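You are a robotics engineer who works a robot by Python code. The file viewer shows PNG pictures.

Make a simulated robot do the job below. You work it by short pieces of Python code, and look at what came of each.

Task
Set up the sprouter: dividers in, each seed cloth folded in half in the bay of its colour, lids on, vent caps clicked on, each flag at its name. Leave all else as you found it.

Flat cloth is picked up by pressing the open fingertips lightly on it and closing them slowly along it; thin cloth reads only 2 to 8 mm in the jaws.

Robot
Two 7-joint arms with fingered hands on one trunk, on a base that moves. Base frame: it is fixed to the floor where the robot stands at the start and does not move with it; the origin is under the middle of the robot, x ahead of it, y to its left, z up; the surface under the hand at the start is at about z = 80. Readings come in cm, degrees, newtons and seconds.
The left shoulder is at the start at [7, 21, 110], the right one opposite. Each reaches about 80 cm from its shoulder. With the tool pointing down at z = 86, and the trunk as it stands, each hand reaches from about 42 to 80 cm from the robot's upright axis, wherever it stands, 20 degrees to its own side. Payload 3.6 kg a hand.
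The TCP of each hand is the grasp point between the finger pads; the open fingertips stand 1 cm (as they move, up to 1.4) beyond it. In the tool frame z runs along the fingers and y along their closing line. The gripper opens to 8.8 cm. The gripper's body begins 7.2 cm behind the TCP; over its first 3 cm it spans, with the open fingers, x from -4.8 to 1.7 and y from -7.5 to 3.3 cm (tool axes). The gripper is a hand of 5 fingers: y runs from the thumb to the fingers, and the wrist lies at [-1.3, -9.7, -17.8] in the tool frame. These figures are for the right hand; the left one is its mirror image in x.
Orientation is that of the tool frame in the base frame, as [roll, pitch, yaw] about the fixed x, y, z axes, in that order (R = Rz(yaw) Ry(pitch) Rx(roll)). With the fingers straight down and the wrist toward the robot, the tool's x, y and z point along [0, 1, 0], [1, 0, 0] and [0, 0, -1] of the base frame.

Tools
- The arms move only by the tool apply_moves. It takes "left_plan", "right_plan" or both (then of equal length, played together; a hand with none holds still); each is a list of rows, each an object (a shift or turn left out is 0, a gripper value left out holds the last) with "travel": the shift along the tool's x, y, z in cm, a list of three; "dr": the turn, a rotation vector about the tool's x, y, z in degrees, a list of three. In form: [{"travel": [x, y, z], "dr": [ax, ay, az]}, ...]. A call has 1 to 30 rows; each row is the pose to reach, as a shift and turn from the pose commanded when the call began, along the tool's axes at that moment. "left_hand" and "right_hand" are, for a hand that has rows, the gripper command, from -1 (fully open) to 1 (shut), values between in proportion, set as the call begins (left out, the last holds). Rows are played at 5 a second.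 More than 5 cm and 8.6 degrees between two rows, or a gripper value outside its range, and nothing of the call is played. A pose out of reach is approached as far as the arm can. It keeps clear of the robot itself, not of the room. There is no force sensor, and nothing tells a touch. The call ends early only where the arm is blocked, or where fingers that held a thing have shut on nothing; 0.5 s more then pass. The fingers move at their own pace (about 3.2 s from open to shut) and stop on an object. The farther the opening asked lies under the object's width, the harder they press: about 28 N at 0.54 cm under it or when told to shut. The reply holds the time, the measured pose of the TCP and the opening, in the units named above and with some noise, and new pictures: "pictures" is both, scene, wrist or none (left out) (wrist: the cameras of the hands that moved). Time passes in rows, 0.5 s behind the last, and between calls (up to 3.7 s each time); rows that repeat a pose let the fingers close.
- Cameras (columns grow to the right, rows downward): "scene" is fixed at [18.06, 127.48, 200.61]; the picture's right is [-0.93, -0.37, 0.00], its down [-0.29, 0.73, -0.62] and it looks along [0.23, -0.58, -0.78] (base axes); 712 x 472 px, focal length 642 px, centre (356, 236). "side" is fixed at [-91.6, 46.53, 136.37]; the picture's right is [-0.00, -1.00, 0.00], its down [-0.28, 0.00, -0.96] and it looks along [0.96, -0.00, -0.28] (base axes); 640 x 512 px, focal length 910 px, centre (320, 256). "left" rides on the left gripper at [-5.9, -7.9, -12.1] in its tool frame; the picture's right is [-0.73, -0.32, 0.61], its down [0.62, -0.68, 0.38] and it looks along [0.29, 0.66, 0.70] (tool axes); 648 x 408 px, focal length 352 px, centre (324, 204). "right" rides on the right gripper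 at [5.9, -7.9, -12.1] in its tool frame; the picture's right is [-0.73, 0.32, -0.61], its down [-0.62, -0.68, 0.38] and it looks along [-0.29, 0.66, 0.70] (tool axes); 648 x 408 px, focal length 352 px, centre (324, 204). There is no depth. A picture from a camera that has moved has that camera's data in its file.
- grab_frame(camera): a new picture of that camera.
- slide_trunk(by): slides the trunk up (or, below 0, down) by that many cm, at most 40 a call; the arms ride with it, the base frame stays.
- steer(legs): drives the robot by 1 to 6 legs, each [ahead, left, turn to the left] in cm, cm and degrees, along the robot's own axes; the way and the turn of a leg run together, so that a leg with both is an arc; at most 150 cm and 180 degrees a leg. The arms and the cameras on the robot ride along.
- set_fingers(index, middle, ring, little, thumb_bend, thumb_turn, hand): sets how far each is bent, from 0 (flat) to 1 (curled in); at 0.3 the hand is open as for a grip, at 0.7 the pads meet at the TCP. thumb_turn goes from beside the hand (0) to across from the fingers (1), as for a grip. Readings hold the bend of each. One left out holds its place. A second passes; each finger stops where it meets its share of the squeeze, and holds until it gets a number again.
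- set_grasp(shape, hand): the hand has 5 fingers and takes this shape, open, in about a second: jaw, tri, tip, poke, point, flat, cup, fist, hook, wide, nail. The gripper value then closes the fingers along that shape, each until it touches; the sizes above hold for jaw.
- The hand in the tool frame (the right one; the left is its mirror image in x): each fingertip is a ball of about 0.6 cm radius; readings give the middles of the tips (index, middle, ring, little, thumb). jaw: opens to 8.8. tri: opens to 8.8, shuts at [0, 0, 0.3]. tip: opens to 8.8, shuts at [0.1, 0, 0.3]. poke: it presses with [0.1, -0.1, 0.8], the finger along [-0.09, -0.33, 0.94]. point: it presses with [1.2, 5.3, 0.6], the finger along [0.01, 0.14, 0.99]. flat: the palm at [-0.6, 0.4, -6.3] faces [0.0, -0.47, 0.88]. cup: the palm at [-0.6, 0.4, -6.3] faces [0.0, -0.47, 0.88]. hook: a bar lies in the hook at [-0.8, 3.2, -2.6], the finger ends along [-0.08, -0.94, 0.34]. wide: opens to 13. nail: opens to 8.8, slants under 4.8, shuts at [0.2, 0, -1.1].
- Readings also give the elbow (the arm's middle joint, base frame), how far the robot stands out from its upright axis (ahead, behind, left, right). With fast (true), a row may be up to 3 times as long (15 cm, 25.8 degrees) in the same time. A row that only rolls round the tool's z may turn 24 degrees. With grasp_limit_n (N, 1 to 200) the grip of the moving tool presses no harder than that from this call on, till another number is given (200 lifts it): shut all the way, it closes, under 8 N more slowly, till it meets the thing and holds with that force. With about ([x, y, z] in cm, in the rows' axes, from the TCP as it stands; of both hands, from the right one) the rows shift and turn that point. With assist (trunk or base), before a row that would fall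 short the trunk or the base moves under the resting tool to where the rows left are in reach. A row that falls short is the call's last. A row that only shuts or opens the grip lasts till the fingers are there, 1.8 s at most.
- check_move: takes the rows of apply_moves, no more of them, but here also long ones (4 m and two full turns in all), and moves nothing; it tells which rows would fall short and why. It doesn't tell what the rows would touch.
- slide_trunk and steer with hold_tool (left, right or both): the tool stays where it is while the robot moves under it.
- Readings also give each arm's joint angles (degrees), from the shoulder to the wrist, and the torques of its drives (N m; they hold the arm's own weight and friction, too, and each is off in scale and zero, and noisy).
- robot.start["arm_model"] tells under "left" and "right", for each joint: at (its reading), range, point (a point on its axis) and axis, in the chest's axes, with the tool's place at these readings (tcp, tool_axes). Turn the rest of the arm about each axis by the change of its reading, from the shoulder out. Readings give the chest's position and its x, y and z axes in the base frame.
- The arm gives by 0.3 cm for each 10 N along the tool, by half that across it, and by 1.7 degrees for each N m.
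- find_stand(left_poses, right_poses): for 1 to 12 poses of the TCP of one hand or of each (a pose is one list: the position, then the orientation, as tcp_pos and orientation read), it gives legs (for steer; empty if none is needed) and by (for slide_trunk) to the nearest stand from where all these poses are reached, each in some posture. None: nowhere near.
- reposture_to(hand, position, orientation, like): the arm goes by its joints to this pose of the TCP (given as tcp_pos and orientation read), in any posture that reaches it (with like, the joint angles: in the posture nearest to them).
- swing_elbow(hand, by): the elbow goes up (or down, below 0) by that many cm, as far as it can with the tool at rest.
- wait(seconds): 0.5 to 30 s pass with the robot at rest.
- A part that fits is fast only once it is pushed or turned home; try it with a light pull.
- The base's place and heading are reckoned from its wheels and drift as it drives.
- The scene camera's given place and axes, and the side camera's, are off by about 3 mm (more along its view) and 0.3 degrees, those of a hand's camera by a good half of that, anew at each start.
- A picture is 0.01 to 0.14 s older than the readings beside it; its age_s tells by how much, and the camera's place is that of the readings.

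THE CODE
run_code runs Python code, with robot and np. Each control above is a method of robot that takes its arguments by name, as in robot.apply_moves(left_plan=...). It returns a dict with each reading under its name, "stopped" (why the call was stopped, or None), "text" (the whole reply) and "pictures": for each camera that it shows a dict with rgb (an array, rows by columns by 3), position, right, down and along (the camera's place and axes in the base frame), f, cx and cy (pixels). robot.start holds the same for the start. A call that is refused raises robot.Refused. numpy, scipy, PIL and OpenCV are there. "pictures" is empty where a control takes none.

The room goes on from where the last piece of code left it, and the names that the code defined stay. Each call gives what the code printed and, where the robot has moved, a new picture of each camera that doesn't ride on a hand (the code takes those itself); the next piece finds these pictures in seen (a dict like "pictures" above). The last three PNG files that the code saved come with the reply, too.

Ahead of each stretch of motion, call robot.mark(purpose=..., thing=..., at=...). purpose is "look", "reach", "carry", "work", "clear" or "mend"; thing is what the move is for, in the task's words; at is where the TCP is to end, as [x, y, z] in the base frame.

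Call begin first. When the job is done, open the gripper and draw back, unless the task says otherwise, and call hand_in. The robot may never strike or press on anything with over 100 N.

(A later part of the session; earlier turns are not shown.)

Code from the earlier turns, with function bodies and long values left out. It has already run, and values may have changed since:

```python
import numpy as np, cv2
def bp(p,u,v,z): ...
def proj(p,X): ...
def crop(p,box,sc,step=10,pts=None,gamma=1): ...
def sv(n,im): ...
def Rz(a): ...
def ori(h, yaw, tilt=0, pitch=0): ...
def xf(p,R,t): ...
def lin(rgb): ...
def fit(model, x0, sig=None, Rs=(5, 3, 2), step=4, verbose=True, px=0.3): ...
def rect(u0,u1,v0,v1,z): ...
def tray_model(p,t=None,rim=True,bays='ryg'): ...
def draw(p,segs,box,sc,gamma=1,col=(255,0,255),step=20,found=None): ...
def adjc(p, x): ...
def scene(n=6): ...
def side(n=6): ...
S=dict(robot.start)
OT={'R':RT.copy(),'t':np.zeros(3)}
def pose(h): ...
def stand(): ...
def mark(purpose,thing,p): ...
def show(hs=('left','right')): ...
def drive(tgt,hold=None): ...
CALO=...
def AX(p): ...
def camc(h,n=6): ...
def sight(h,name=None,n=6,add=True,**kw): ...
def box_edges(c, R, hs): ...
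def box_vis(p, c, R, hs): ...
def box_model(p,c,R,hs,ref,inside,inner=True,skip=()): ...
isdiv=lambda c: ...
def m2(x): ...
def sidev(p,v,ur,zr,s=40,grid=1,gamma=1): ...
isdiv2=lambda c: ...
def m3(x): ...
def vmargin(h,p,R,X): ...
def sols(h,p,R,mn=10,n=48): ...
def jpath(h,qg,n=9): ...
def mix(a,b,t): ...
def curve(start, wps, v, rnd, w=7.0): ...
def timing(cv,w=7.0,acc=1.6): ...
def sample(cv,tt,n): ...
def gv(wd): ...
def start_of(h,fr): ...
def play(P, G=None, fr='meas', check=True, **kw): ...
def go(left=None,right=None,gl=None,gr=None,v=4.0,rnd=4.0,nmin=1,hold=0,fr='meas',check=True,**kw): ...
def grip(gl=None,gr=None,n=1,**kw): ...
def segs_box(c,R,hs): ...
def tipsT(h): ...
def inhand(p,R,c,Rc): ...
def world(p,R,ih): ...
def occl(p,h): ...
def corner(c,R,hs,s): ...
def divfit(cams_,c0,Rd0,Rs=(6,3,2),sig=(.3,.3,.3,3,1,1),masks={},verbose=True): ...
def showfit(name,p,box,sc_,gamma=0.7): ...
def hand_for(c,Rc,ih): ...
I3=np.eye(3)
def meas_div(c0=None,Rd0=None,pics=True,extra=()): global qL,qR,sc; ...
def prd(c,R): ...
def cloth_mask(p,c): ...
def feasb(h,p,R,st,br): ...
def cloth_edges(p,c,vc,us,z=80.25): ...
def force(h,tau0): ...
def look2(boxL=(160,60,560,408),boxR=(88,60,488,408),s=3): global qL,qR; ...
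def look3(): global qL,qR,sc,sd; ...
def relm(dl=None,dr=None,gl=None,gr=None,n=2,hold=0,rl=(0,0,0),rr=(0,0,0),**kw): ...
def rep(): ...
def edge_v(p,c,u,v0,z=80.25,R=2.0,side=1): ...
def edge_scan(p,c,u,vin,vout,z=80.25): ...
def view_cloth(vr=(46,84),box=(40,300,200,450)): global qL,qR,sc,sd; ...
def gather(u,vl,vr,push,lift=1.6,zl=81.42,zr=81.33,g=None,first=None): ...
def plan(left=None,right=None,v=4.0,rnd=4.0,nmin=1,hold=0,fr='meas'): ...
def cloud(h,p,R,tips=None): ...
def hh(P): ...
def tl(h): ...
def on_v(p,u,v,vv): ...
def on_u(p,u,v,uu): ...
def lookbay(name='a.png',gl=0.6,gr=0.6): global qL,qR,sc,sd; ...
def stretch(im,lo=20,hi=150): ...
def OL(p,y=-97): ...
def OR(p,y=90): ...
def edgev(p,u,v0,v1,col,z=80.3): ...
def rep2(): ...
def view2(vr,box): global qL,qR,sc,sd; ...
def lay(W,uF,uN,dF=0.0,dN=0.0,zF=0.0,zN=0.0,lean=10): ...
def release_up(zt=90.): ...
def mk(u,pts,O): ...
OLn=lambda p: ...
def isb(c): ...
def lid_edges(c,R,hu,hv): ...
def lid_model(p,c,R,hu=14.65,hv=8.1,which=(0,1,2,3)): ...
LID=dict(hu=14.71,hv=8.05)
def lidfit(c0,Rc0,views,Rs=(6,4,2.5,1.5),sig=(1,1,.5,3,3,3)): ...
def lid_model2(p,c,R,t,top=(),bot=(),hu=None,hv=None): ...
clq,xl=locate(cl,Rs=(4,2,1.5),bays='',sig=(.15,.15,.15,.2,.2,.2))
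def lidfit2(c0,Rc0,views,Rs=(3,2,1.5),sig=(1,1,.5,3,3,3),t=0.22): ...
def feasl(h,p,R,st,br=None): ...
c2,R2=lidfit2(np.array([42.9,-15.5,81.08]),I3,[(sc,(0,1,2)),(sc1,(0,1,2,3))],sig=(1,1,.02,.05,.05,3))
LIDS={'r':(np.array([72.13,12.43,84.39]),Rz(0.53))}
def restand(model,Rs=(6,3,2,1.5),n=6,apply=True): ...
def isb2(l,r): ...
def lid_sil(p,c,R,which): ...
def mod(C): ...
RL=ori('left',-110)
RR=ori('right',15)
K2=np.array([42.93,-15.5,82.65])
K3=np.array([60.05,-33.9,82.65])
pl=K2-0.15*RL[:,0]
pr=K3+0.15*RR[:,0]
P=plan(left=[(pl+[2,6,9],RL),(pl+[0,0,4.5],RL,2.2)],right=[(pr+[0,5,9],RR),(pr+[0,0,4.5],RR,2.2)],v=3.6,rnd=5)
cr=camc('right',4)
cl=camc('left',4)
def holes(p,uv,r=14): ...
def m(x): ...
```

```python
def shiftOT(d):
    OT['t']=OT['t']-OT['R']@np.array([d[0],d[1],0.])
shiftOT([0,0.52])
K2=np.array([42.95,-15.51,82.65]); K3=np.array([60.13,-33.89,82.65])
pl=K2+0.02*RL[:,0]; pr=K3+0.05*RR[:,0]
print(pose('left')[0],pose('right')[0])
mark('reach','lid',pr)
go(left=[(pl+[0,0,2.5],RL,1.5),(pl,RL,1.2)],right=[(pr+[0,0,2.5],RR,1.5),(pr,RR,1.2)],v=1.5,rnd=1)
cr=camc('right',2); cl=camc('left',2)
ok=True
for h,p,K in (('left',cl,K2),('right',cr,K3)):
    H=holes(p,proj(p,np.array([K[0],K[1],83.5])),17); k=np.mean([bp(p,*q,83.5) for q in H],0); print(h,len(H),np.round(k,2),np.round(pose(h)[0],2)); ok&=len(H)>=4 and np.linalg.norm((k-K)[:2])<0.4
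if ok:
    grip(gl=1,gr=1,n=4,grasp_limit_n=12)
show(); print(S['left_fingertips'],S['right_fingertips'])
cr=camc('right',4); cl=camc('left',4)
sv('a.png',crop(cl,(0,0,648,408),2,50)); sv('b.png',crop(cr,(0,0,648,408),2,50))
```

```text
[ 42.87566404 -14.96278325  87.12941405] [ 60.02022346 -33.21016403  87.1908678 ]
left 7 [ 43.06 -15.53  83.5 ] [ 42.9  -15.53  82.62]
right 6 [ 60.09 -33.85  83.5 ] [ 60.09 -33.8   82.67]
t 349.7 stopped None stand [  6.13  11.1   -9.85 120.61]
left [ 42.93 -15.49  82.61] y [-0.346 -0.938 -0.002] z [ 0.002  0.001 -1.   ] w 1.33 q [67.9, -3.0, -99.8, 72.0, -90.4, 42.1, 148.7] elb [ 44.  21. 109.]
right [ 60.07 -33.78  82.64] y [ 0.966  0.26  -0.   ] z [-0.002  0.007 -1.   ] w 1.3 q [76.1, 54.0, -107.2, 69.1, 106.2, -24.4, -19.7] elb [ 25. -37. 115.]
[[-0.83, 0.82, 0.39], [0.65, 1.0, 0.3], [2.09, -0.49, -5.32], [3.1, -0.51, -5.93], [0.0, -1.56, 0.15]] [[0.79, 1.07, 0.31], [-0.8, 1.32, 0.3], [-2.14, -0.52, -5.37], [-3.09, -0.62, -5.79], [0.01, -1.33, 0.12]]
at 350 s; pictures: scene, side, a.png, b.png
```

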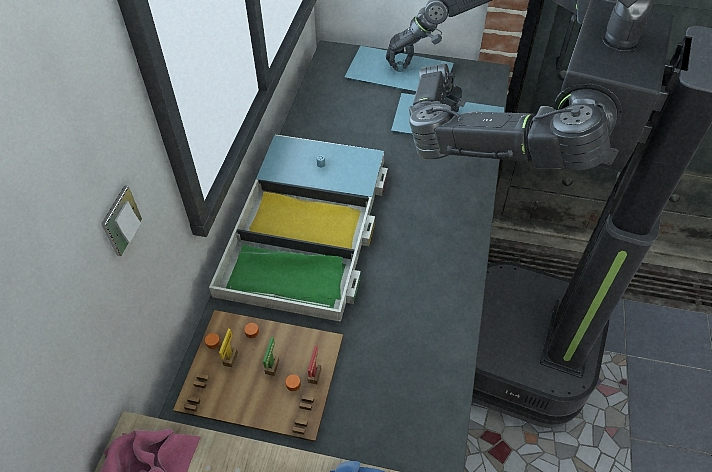

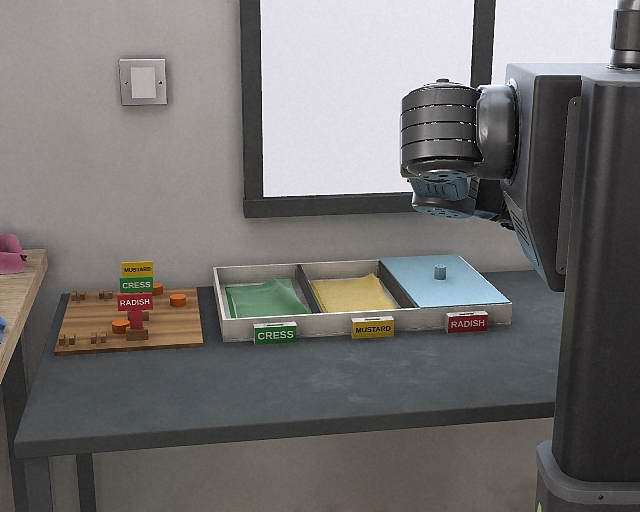

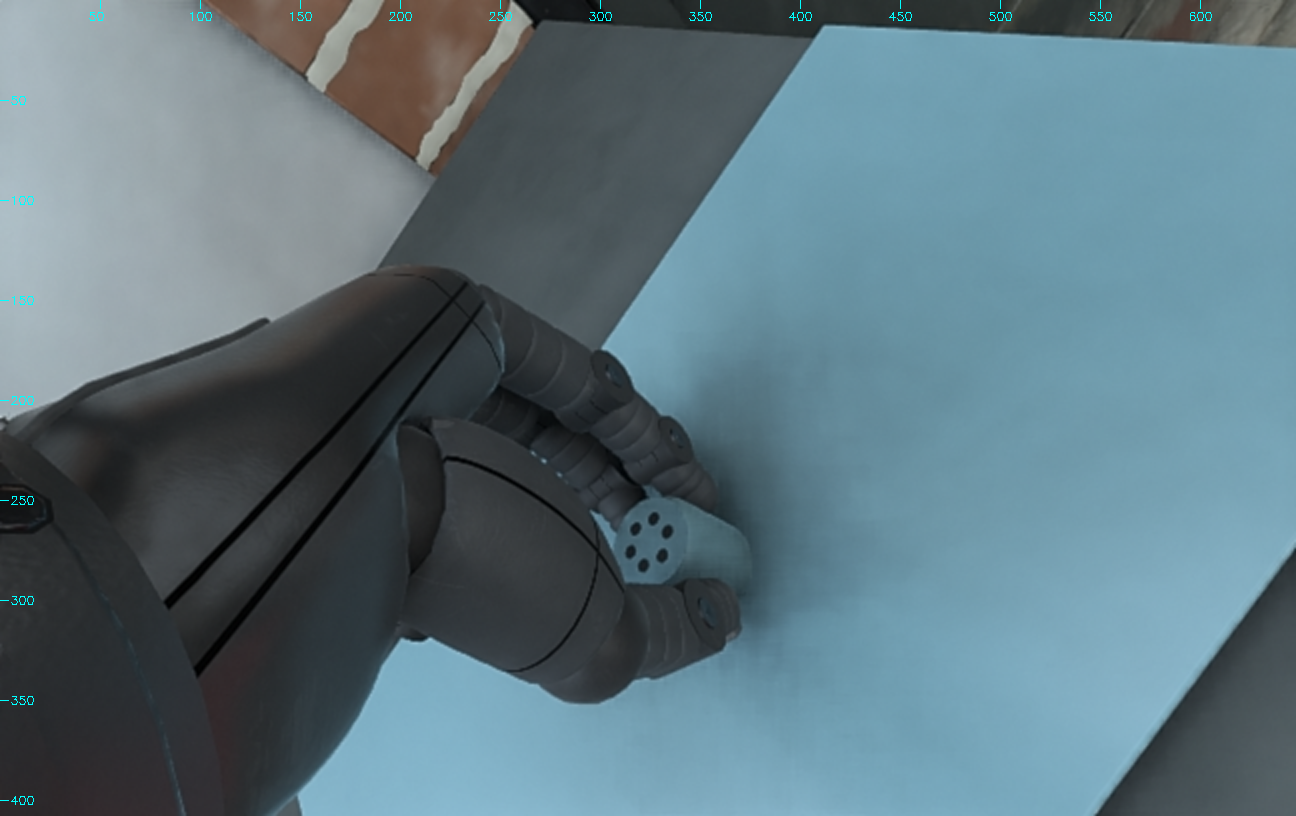

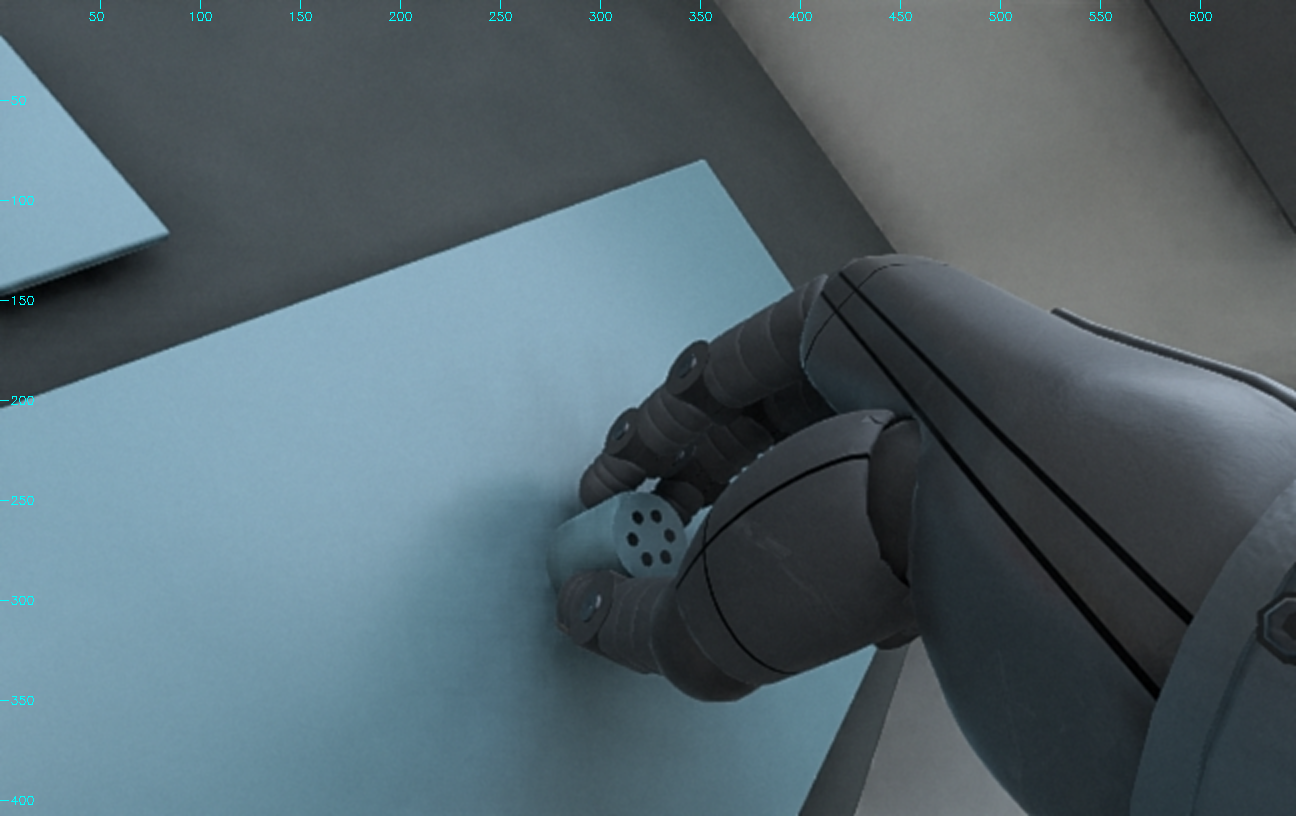

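```python
def m(x): return lid_model(cl,[x[0],x[1],81.08],Rz(x[2]),which=(0,1,2,3),**LID)
x2=fit(m,[42.95,-15.5,0],sig=[1,1,2],Rs=(10,5,2.5,1.5))
def m(x): return lid_model(cr,[x[0],x[1],81.08],Rz(x[2]),which=(0,1,2),**LID)
x3=fit(m,[60.1,-33.9,-4.8],sig=[1,1,2],Rs=(10,5,2.5,1.5))
IHL=inhand(*pose('left'),np.array([x2[0],x2[1],81.08]),Rz(x2[2])); IHR=inhand(*pose('right'),np.array([x3[0],x3[1],81.08]),Rz(x3[2]))
for st in [(20,36,0,120.6),(17,36,0,120.6),(18,36,-10,120.6)]:
    print(st)
    for nm,p,y in [('C1',(63.3,70.4,82),-90),('C1',(63.3,70.4,82),-70),('C2',(75.1,60.7,82),-60),('C3',(82.3,64.9,82),-90),('C3',(82.3,64.9,82),-45),('Kr',(72.15,12.4,87.5),-45),('Kr',(72.15,12.4,87.5),-70),('Ky',(72.15,28.8,87.5),-50),('Kg',(72.15,45.2,87.5),-50),
        ('Fr',(59.6,67.7,88),0),('Fy',(77.5,67.7,88),0),('Sr',(56.3,12.5,88),0),('Sy',(56.3,28.8,88),0),('Sg',(56.3,45.2,88),0)]:
        print(' ',nm,y,feasl('left',p,ori('left',y),st,-1))
```

```text
n 113 med px 0.19 x [ 43.025 -15.461  -0.131] sd [0.003 0.004 0.047]
n 79 med px 0.03 x [ 60.022 -33.926  -4.849] sd [0.01  0.002 0.019]
(20, 36, 0, 120.6)
  C1 -90 D 49 n 7 m 25 q [  82   66 -119   82  139  -52 -103] e [ 41  84 117]  ev[83 84] ez[107 119]
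  C1 -70 D 46 n 10 m 37 q [  68   73 -102   90  127  -41  -81] e [ 37  85 116]  ev[80 85] ez[101 120]
  C2 -60 D 51 n 12 m 43 q [ 68  51 -96  76 115 -38 -55] e [ 47  79 112]  ev[72 79] ez[99 118]
  C3 -90 D 63 none
  C3 -45 D 56 n 15 m 41 q [ 66  42 -88  53 115 -40 -52] e [ 49  75 111]  ev[67 75] ez[101 116]
  Kr -45 D 56 n 11 m 8 q [ 68 -15 -89  54  50 -50  32] e [ 54  46 110]  ev[44 46] ez[104 117]
  Kr -70 D 58 n 11 m 7 q [ 69 -16 -88  44  79 -45 -13] e [ 54  46 111]  ev[44 46] ez[106 116]
  Ky -50 D 47 n 17 m 39 q [  81   16 -106   87   59  -39   37] e [ 57  63 115]  ev[55 63] ez[96 127]
  Kg -50 D 43 n 14 m 44 q [ 76  43 -99 100  67 -37  15] e [ 50  76 114]  ev[67 76] ez[97 126]
  Fr 0 D 30 n 4 m 13 q [-19  68  -3 131  33 -59  47] e [ 26  85 109]  ev[85 87] ez[109 118]
  Fy 0 D 45 n 13 m 38 q [ 75  61 -97  93  51 -43  52] e [ 44  82 116]  ev[71 82] ez[97 123]
  Sr 0 D 50 none
  Sy 0 D 36 n 3 m 10 q [ 106  -12 -130  117   53  -71  142] e [ 56  48 127]  ev[46 50] ez[124 129]
  Sg 0 D 27 n 2 m 4 q [ 101   24 -138  138   28  -77  133] e [ 55  68 124]  ev[65 68] ez[124 126]
(17, 36, 0, 120.6)
  C1 -90 D 51 n 8 m 23 q [  80   61 -116   74  141  -56 -105] e [ 41  82 116]  ev[81 83] ez[107 119]
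  C1 -70 D 49 n 10 m 34 q [  70   68 -103   83  130  -43  -82] e [ 37  84 115]  ev[79 84] ez[101 119]
  C2 -60 D 54 n 13 m 40 q [ 70  46 -96  65 120 -41 -61] e [ 46  77 112]  ev[69 77] ez[99 117]
  C3 -90 D 66 none
  C3 -45 D 59 n 16 m 34 q [ 66  33 -81  36 116 -47 -61] e [ 49  71 110]  ev[66 71] ez[104 113]
  Kr -45 D 58 n 4 m 3 q [ 71 -20 -93  40  62 -44  24] e [ 50  44 112]  ev[44 44] ez[110 113]
  Kr -70 D 60 none
  Ky -50 D 50 n 19 m 38 q [ 76  15 -98  79  63 -42  25] e [ 53  62 113]  ev[51 62] ez[97 125]
  Kg -50 D 46 n 14 m 44 q [ 76  40 -98  92  74 -37   7] e [ 48  74 114]  ev[67 74] ez[98 125]
  Fr 0 D 32 n 7 m 18 q [ -5  68 -15 126  35 -60  46] e [ 26  85 108]  ev[82 87] ez[103 120]
  Fy 0 D 48 n 15 m 39 q [ 76  56 -97  85  56 -42  47] e [ 43  81 116]  ev[69 81] ez[97 124]
  Sr 0 D 51 none
  Sy 0 D 38 n 5 m 13 q [ 106  -10 -132  112   54  -67  138] e [ 53  49 127]  ev[45 53] ez[122 131]
  Sg 0 D 29 n 4 m 9 q [ 103   25 -138  133   30  -71  130] e [ 52  68 125]  ev[66 72] ez[119 127]
(18, 36, -10, 120.6)
  C1 -90 D 49 n 7 m 25 q [  76   79 -113   83  139  -53 -105] e [ 41  83 117]  ev[82 83] ez[107 119]
  C1 -70 D 46 n 5 m 36 q [ 24  84 -58  91 128 -42 -83] e [ 37  84 116]  ev[84 84] ez[110 118]
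  C2 -60 D 50 n 12 m 44 q [ 60  64 -86  79 114 -37 -55] e [ 47  79 113]  ev[71 79] ez[98 118]
  C3 -90 D 62 none
  C3 -45 D 55 n 14 m 41 q [ 60  55 -81  58 115 -40 -52] e [ 50  76 111]  ev[68 76] ez[100 116]
  Kr -45 D 54 n 19 m 22 q [ 72  -1 -93  63  51 -49  41] e [ 56  47 111]  ev[41 47] ez[100 123]
  Kr -70 D 56 n 19 m 23 q [ 73   0 -93  56  80 -41  -3] e [ 57  47 112]  ev[40 47] ez[102 121]
  Ky -50 D 45 n 15 m 40 q [  79   30 -103   93   55  -41   40] e [ 58  63 115]  ev[57 64] ez[96 125]
  Kg -50 D 42 n 12 m 40 q [ 70  57 -92 104  65 -38  14] e [ 50  76 114]  ev[69 76] ez[97 124]
  Fr 0 D 30 none
  Fy 0 D 44 n 11 m 41 q [  81   73 -106   96   52  -39   56] e [ 44  81 118]  ev[75 82] ez[100 123]
  Sr 0 D 48 n 1 m 3 q [  93  -20 -120   86   61  -78  126] e [ 54  38 121]  ev[38 38] ez[121 121]
  Sy 0 D 35 n 4 m 11 q [ 109   -5 -136  121   53  -69  149] e [ 57  46 128]  ev[41 48] ez[126 132]
  Sg 0 D 25 none
at 350 s; pictures: none, as the robot has not moved
```

```python
st=stand(); TG=np.array([18.3,36,st[2]]); D=np.array([TG[0]-st[0],TG[1]-st[1],0])
fl,Rl=hand_for(np.array([71,48.2,90.3])-D,I3,IHL); fr_,Rr=hand_for(np.array([71,28.3,90.8])-D,I3,IHR)
l0,Rl0=pose('left'); r0,Rr0=pose('right')
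P=plan(left=[(l0+[0,0.6,3],Rl0,1.3),(l0+[2.5,8,9.2],Rl,2.4),(fl,Rl,2.9)],right=[(r0+[0,0,3],Rr0,1.3),(r0+[0,5,9.2],Rr,2.4),(fr_,Rr,2.9)],v=2.9,rnd=4)
for a,b in zip(P['left'],P['right']): print(np.round(world(*a,IHL)[0],1),np.round(world(*b,IHR)[0],1))
print(hh(P))
```

```text
[ 43.  -15.2  82.2] [ 60.  -33.9  82.2]
[ 43.1 -14.8  83.6] [ 60.  -33.8  83.4]
[ 43.4 -13.7  85.1] [ 60.  -33.2  85. ]
[ 44.  -11.9  86.5] [ 60.  -31.8  86.7]
[ 44.6 -10.2  88. ] [ 60.  -30.4  88.3]
[45.3 -8.3 89.2] [ 60.  -28.5  89.6]
[46.2 -6.  90. ] [ 59.9 -26.1  90.3]
[47.2 -3.5 90.3] [ 59.8 -23.5  90.4]
[48.3 -0.9 90.3] [ 59.7 -20.9  90.4]
[49.5  1.6 90.3] [ 59.6 -18.3  90.5]
[50.6  4.2 90.3] [ 59.5 -15.7  90.5]
[51.7  6.8 90.3] [ 59.4 -13.1  90.5]
[52.8  9.4 90.3] [ 59.3 -10.5  90.6]
[53.9 11.9 90.3] [59.3 -7.9 90.6]
[55.  14.5 90.3] [59.2 -5.3 90.7]
[56.1 17.1 90.3] [59.1 -2.7 90.7]
[57.3 19.7 90.3] [59.  -0.1 90.7]
[58.3 22.1 90.3] [58.9  2.2 90.8]
[58.8 23.3 90.3] [58.8  3.4 90.8]
[10.3 10.6 11.  11.4 11.7 11.7 11.5 11.2 11.2 11.3 11.4 11.7 12.  12.4 12.8 13.  12.8 12.9 12.9]
at 350 s; pictures: none, as the robot has not moved
```

```python
mark('carry','lid',fl)
play(P)
show(); print(S['left_fingertips'],S['right_fingertips'])
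cr=camc('right',4); cl=camc('left',4); sc=scene(6); sd=side(6)
cL,RcL=world(*pose('left'),IHL); cR,RcR=world(*pose('right'),IHR)
E=lid_edges(cL,RcL,**LID)+lid_edges(cR,RcR,**LID)
sv('a.png',draw(cl,E,(0,0,648,408),2,step=50)); sv('b.png',draw(cr,E,(0,0,648,408),2,step=50)); sv('c.png',draw(sd,E,(320,180,600,340),5,step=50))
```

```text
t 354.8 stopped None stand [  6.13  11.1   -9.85 120.49]
left [58.8  23.25 91.75] y [-0.345 -0.939 -0.002] z [ 0.     0.002 -1.   ] w 1.19 q [72.5, 53.7, -84.1, 87.9, -64.1, 68.7, 104.3] elb [ 40.  50. 115.]
right [58.97  3.56 92.26] y [ 0.941  0.34  -0.   ] z [-0.002  0.005 -1.   ] w 1.26 q [88.7, 24.1, -107.1, 101.2, 50.2, -51.8, 65.5] elb [ 37. -26. 119.]
[[-0.83, 0.82, 0.39], [0.69, 1.08, 0.46], [2.09, -0.47, -5.48], [3.1, -0.51, -5.93], [0.0, -1.56, 0.15]] [[0.79, 1.07, 0.31], [-0.8, 1.32, 0.3], [-2.16, -0.42, -5.45], [-3.09, -0.43, -5.89], [0.01, -1.33, 0.12]]
at 355 s; pictures: scene, side, a.png, b.png, c.png
```

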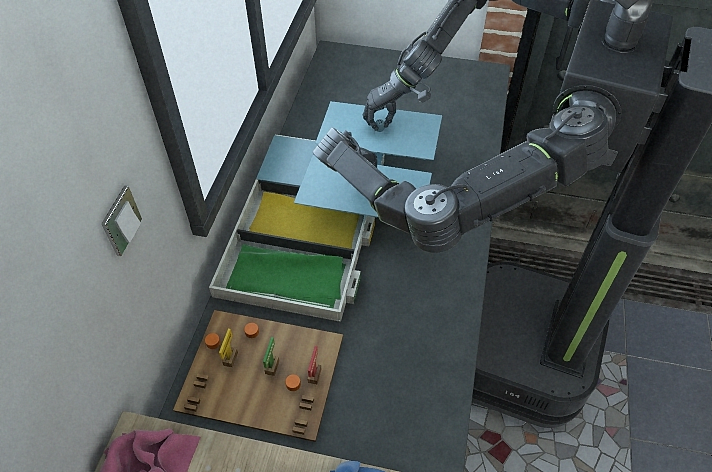

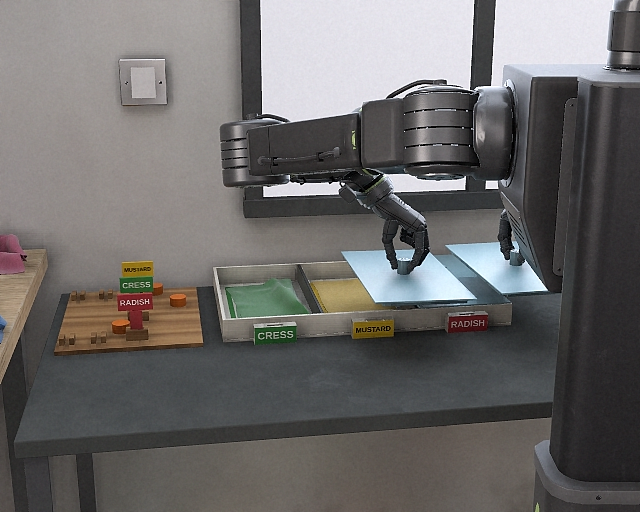

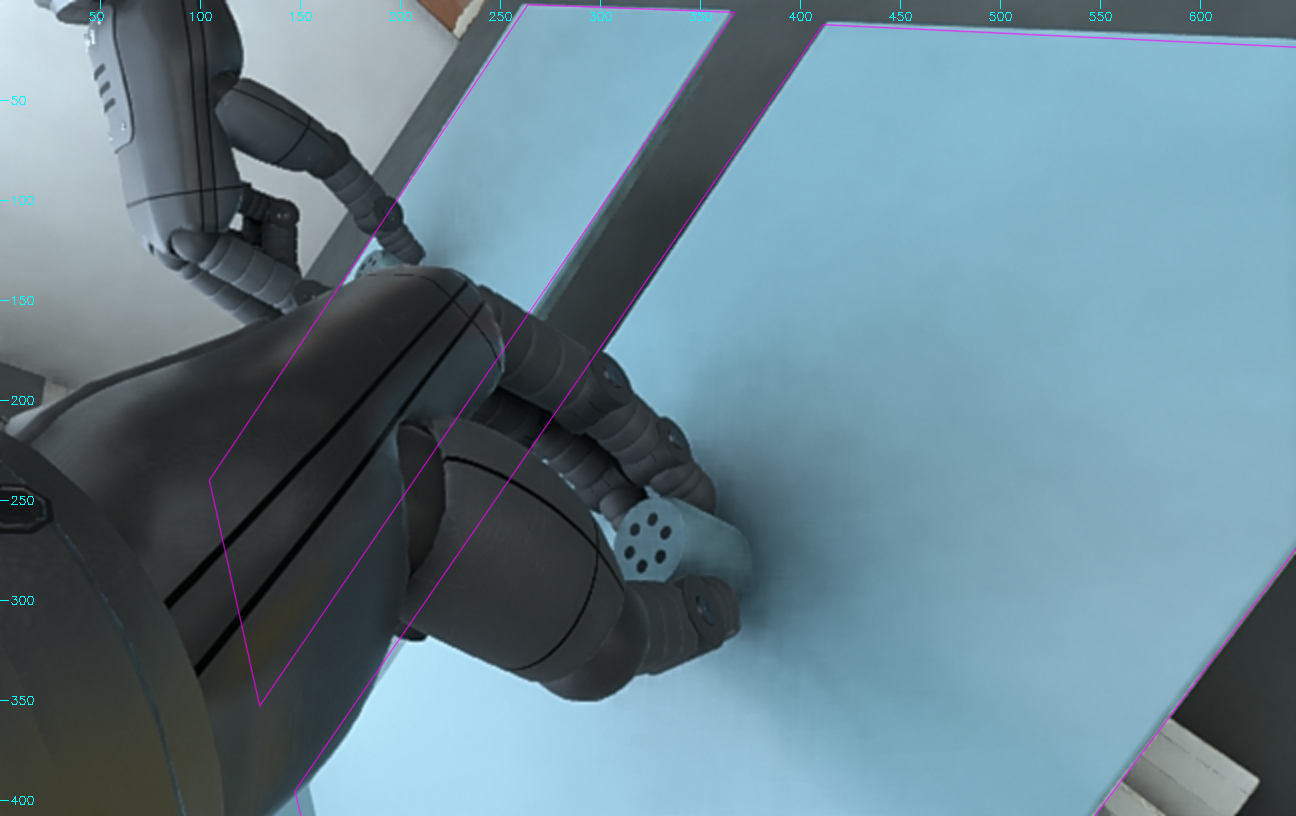

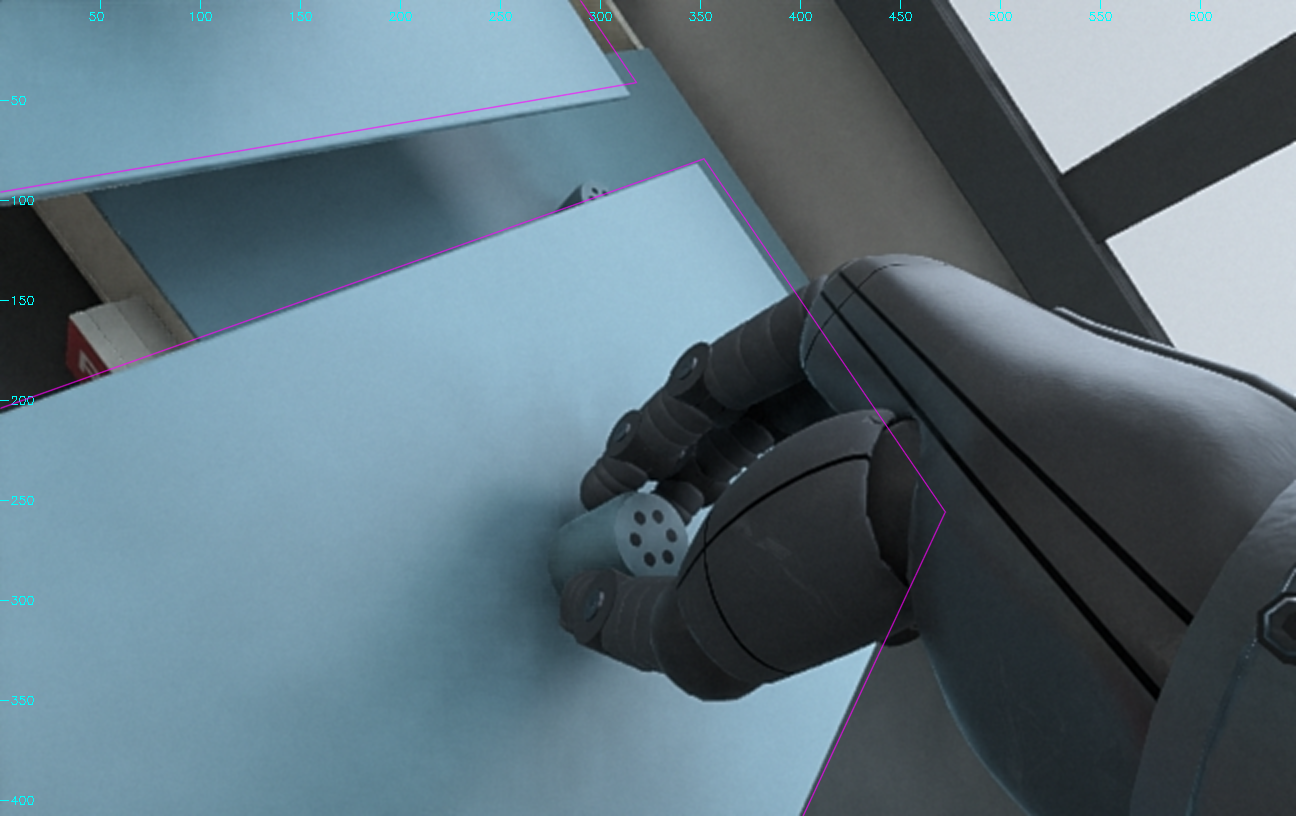

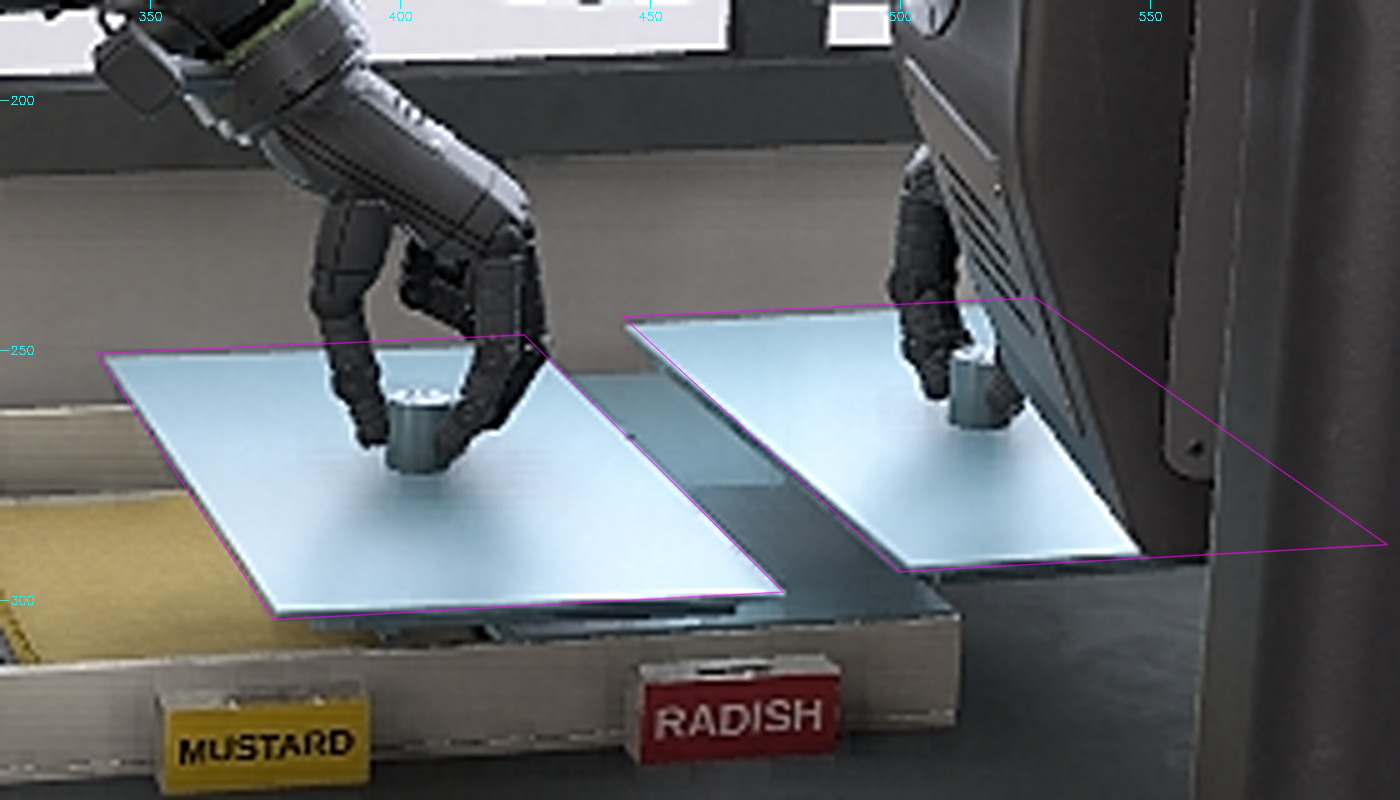

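```python
mark('carry','lid',(71,48.2,91.8))
drive(tuple(TG))
show(); print(S['left_fingertips'],S['right_fingertips'])
cr=camc('right',4); cl=camc('left',4); sc=scene(8); sd=side(8)
cL,RcL=world(*pose('left'),IHL); cR,RcR=world(*pose('right'),IHR)
E=lid_edges(cL,RcL,**LID)+lid_edges(cR,RcR,**LID)
sv('a.png',draw(cl,E,(0,0,648,408),2,step=50)); sv('b.png',draw(cr,E,(0,0,648,408),2,step=50)); sv('c.png',draw(sc,E,(170,100,420,340),5,step=50))
```

```text
leg [ 7.7 26.6  0. ] None
t 357.3 stopped None stand [ 19.05  36.77  -9.45 120.5 ]
left [70.98 49.2  91.7 ] y [-0.341 -0.94  -0.   ] z [-0.  0. -1.] w 1.19 q [72.5, 53.7, -84.1, 87.9, -64.1, 68.7, 104.2] elb [ 52.  76. 115.]
right [71.23 29.52 92.23] y [ 0.939  0.344 -0.002] z [-0.003  0.003 -1.   ] w 1.33 q [88.7, 24.1, -107.1, 101.3, 50.2, -51.8, 65.5] elb [ 49.   0. 119.]
[[-0.83, 0.82, 0.39], [0.69, 1.08, 0.46], [2.09, -0.47, -5.48], [3.1, -0.51, -5.93], [0.0, -1.56, 0.15]] [[0.62, 1.02, 0.36], [-0.8, 1.32, 0.3], [-2.16, -0.42, -5.45], [-3.09, -0.43, -5.89], [0.01, -1.33, 0.12]]
at 357 s; pictures: scene, side, a.png, b.png, c.png
```

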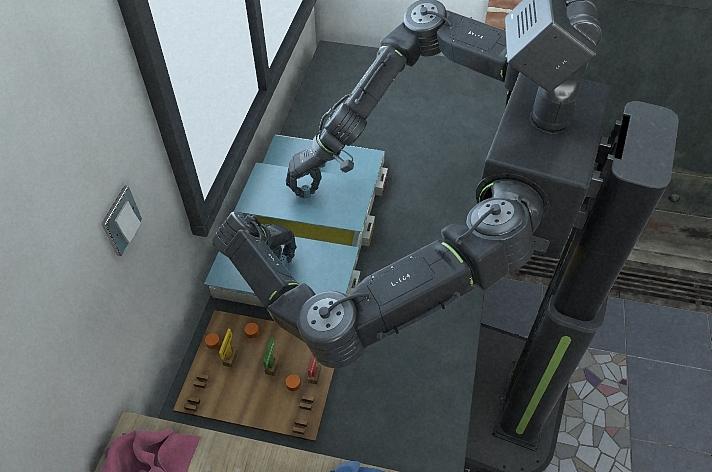

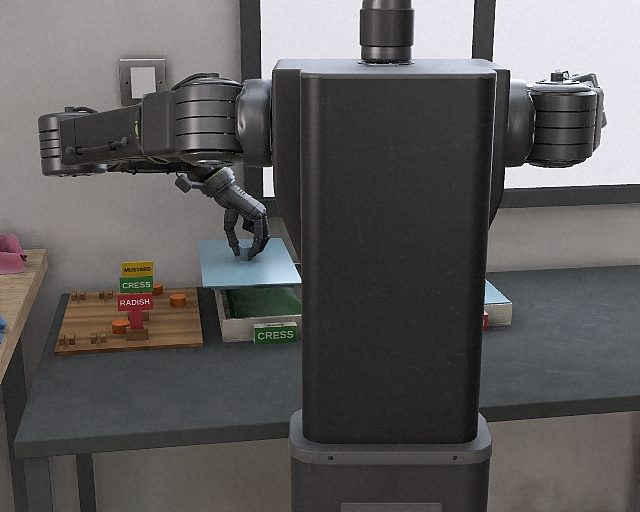

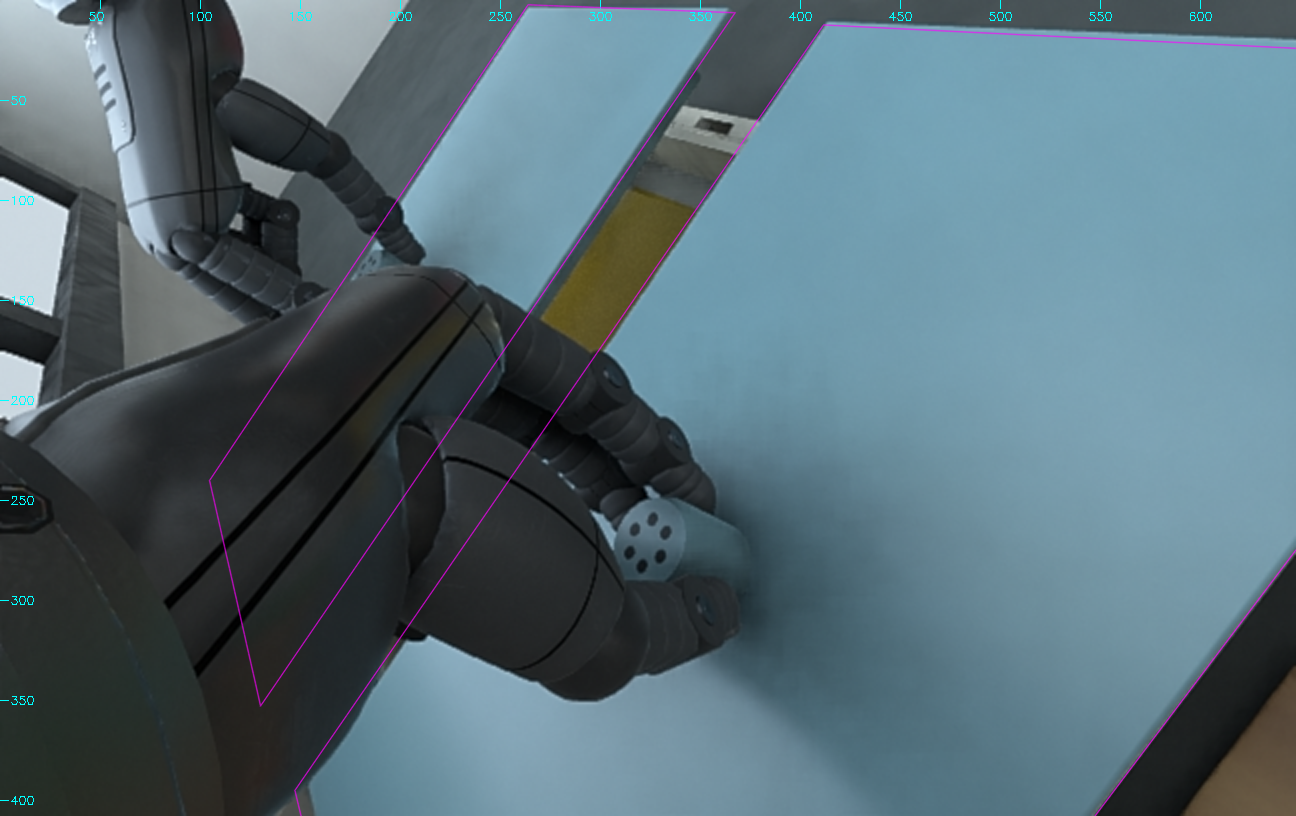

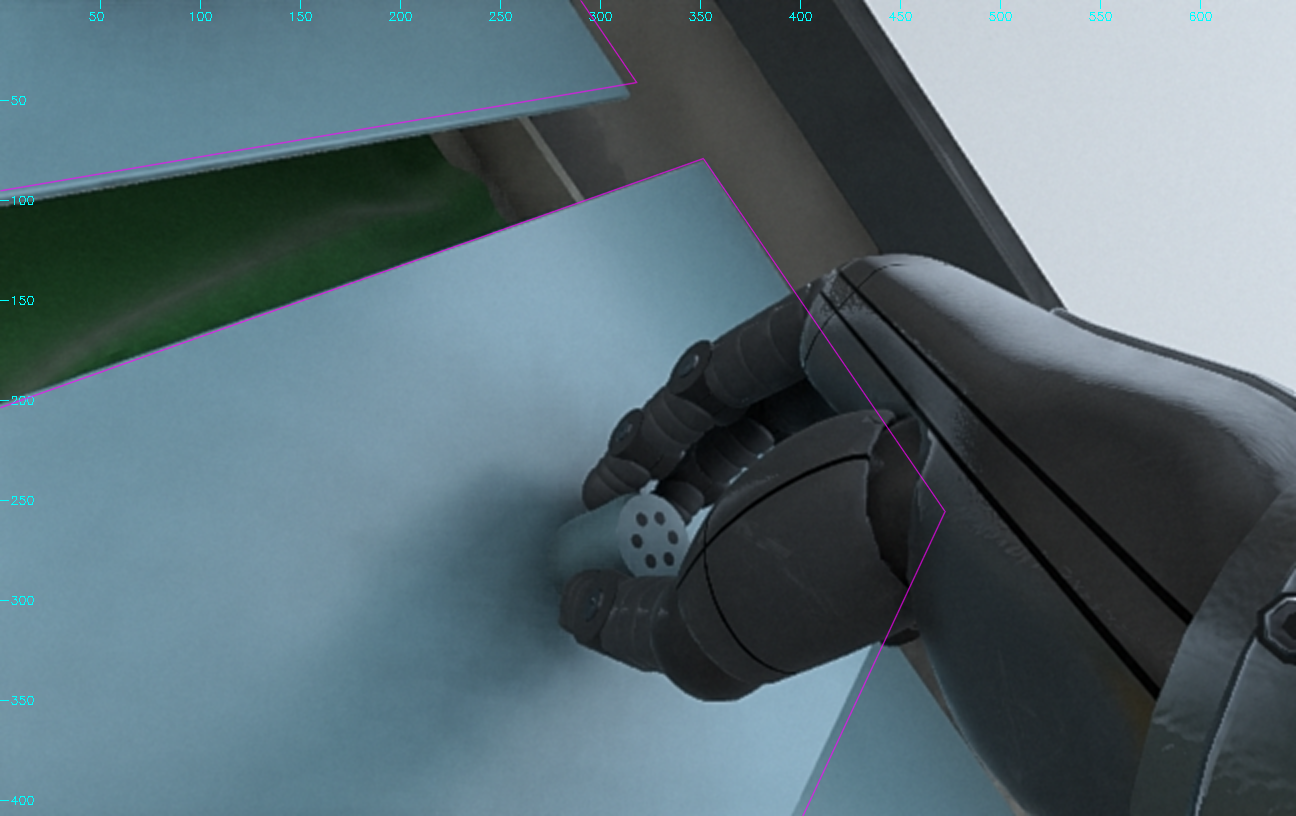

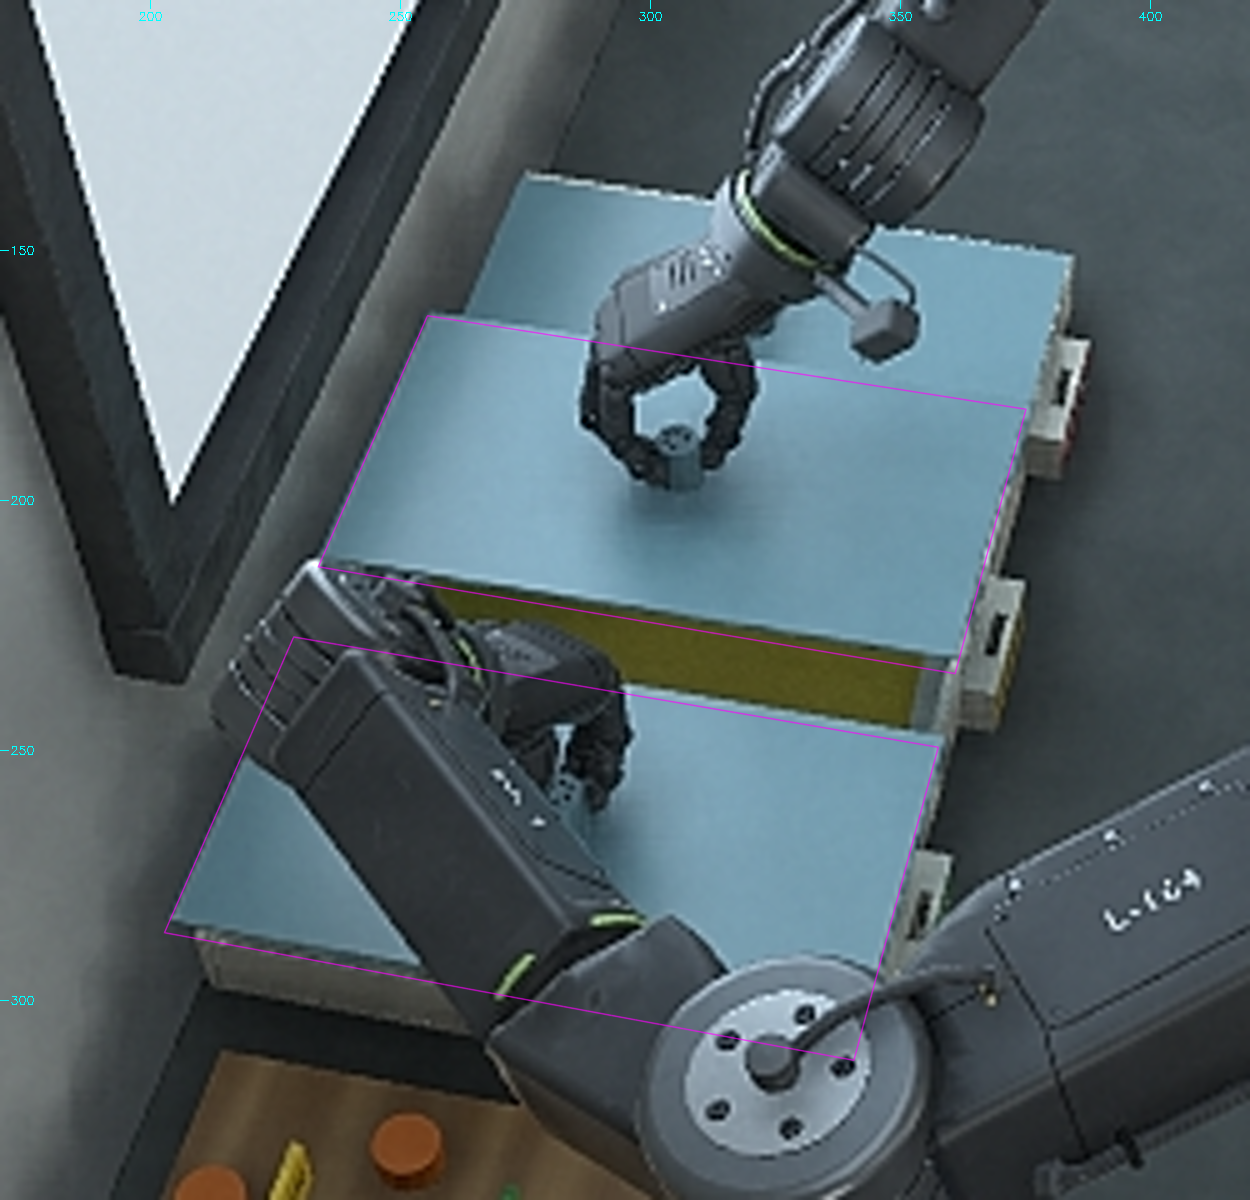

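```python
def slot_model(p,u,v,z,hu,hv,which=(0,1,2,3)):
    E=rect(u-hu,u+hu,v-hv,v+hv,z); return [(p,E[k][0],E[k][1],lambda l,r:r.sum()>1.2*l.sum()) for k in which]
def m(x): return slot_model(clq,x[0],x[1],83.13,x[2],x[3])+slot_model(clq,x[0],x[1]-16.39,83.13,x[2],x[3])
xs=fit(m,[56.33,28.82,.35,1.15],sig=[.3,.3,.1,.2],Rs=(3,2,1.5),step=2)
showfit('a.png',clq,(540,150,648,270),8)
sv('b.png',draw(cl,rect(xs[0]-xs[2],xs[0]+xs[2],xs[1]-xs[3],xs[1]+xs[3],83.13)+rect(72.15-14.72,72.15+14.72,28.82-24.89,28.82+24.89,84.07)+rect(72.15-14.13,72.15+14.13,28.82-24.3,28.82+24.3,84.07),(280,0,420,120),8))
```

```text
n 66 med px 0.07 x [56.369 28.818  0.314  1.218] sd [0.003 0.01  0.003 0.01 ]
at 357 s; pictures: a.png, b.png
```

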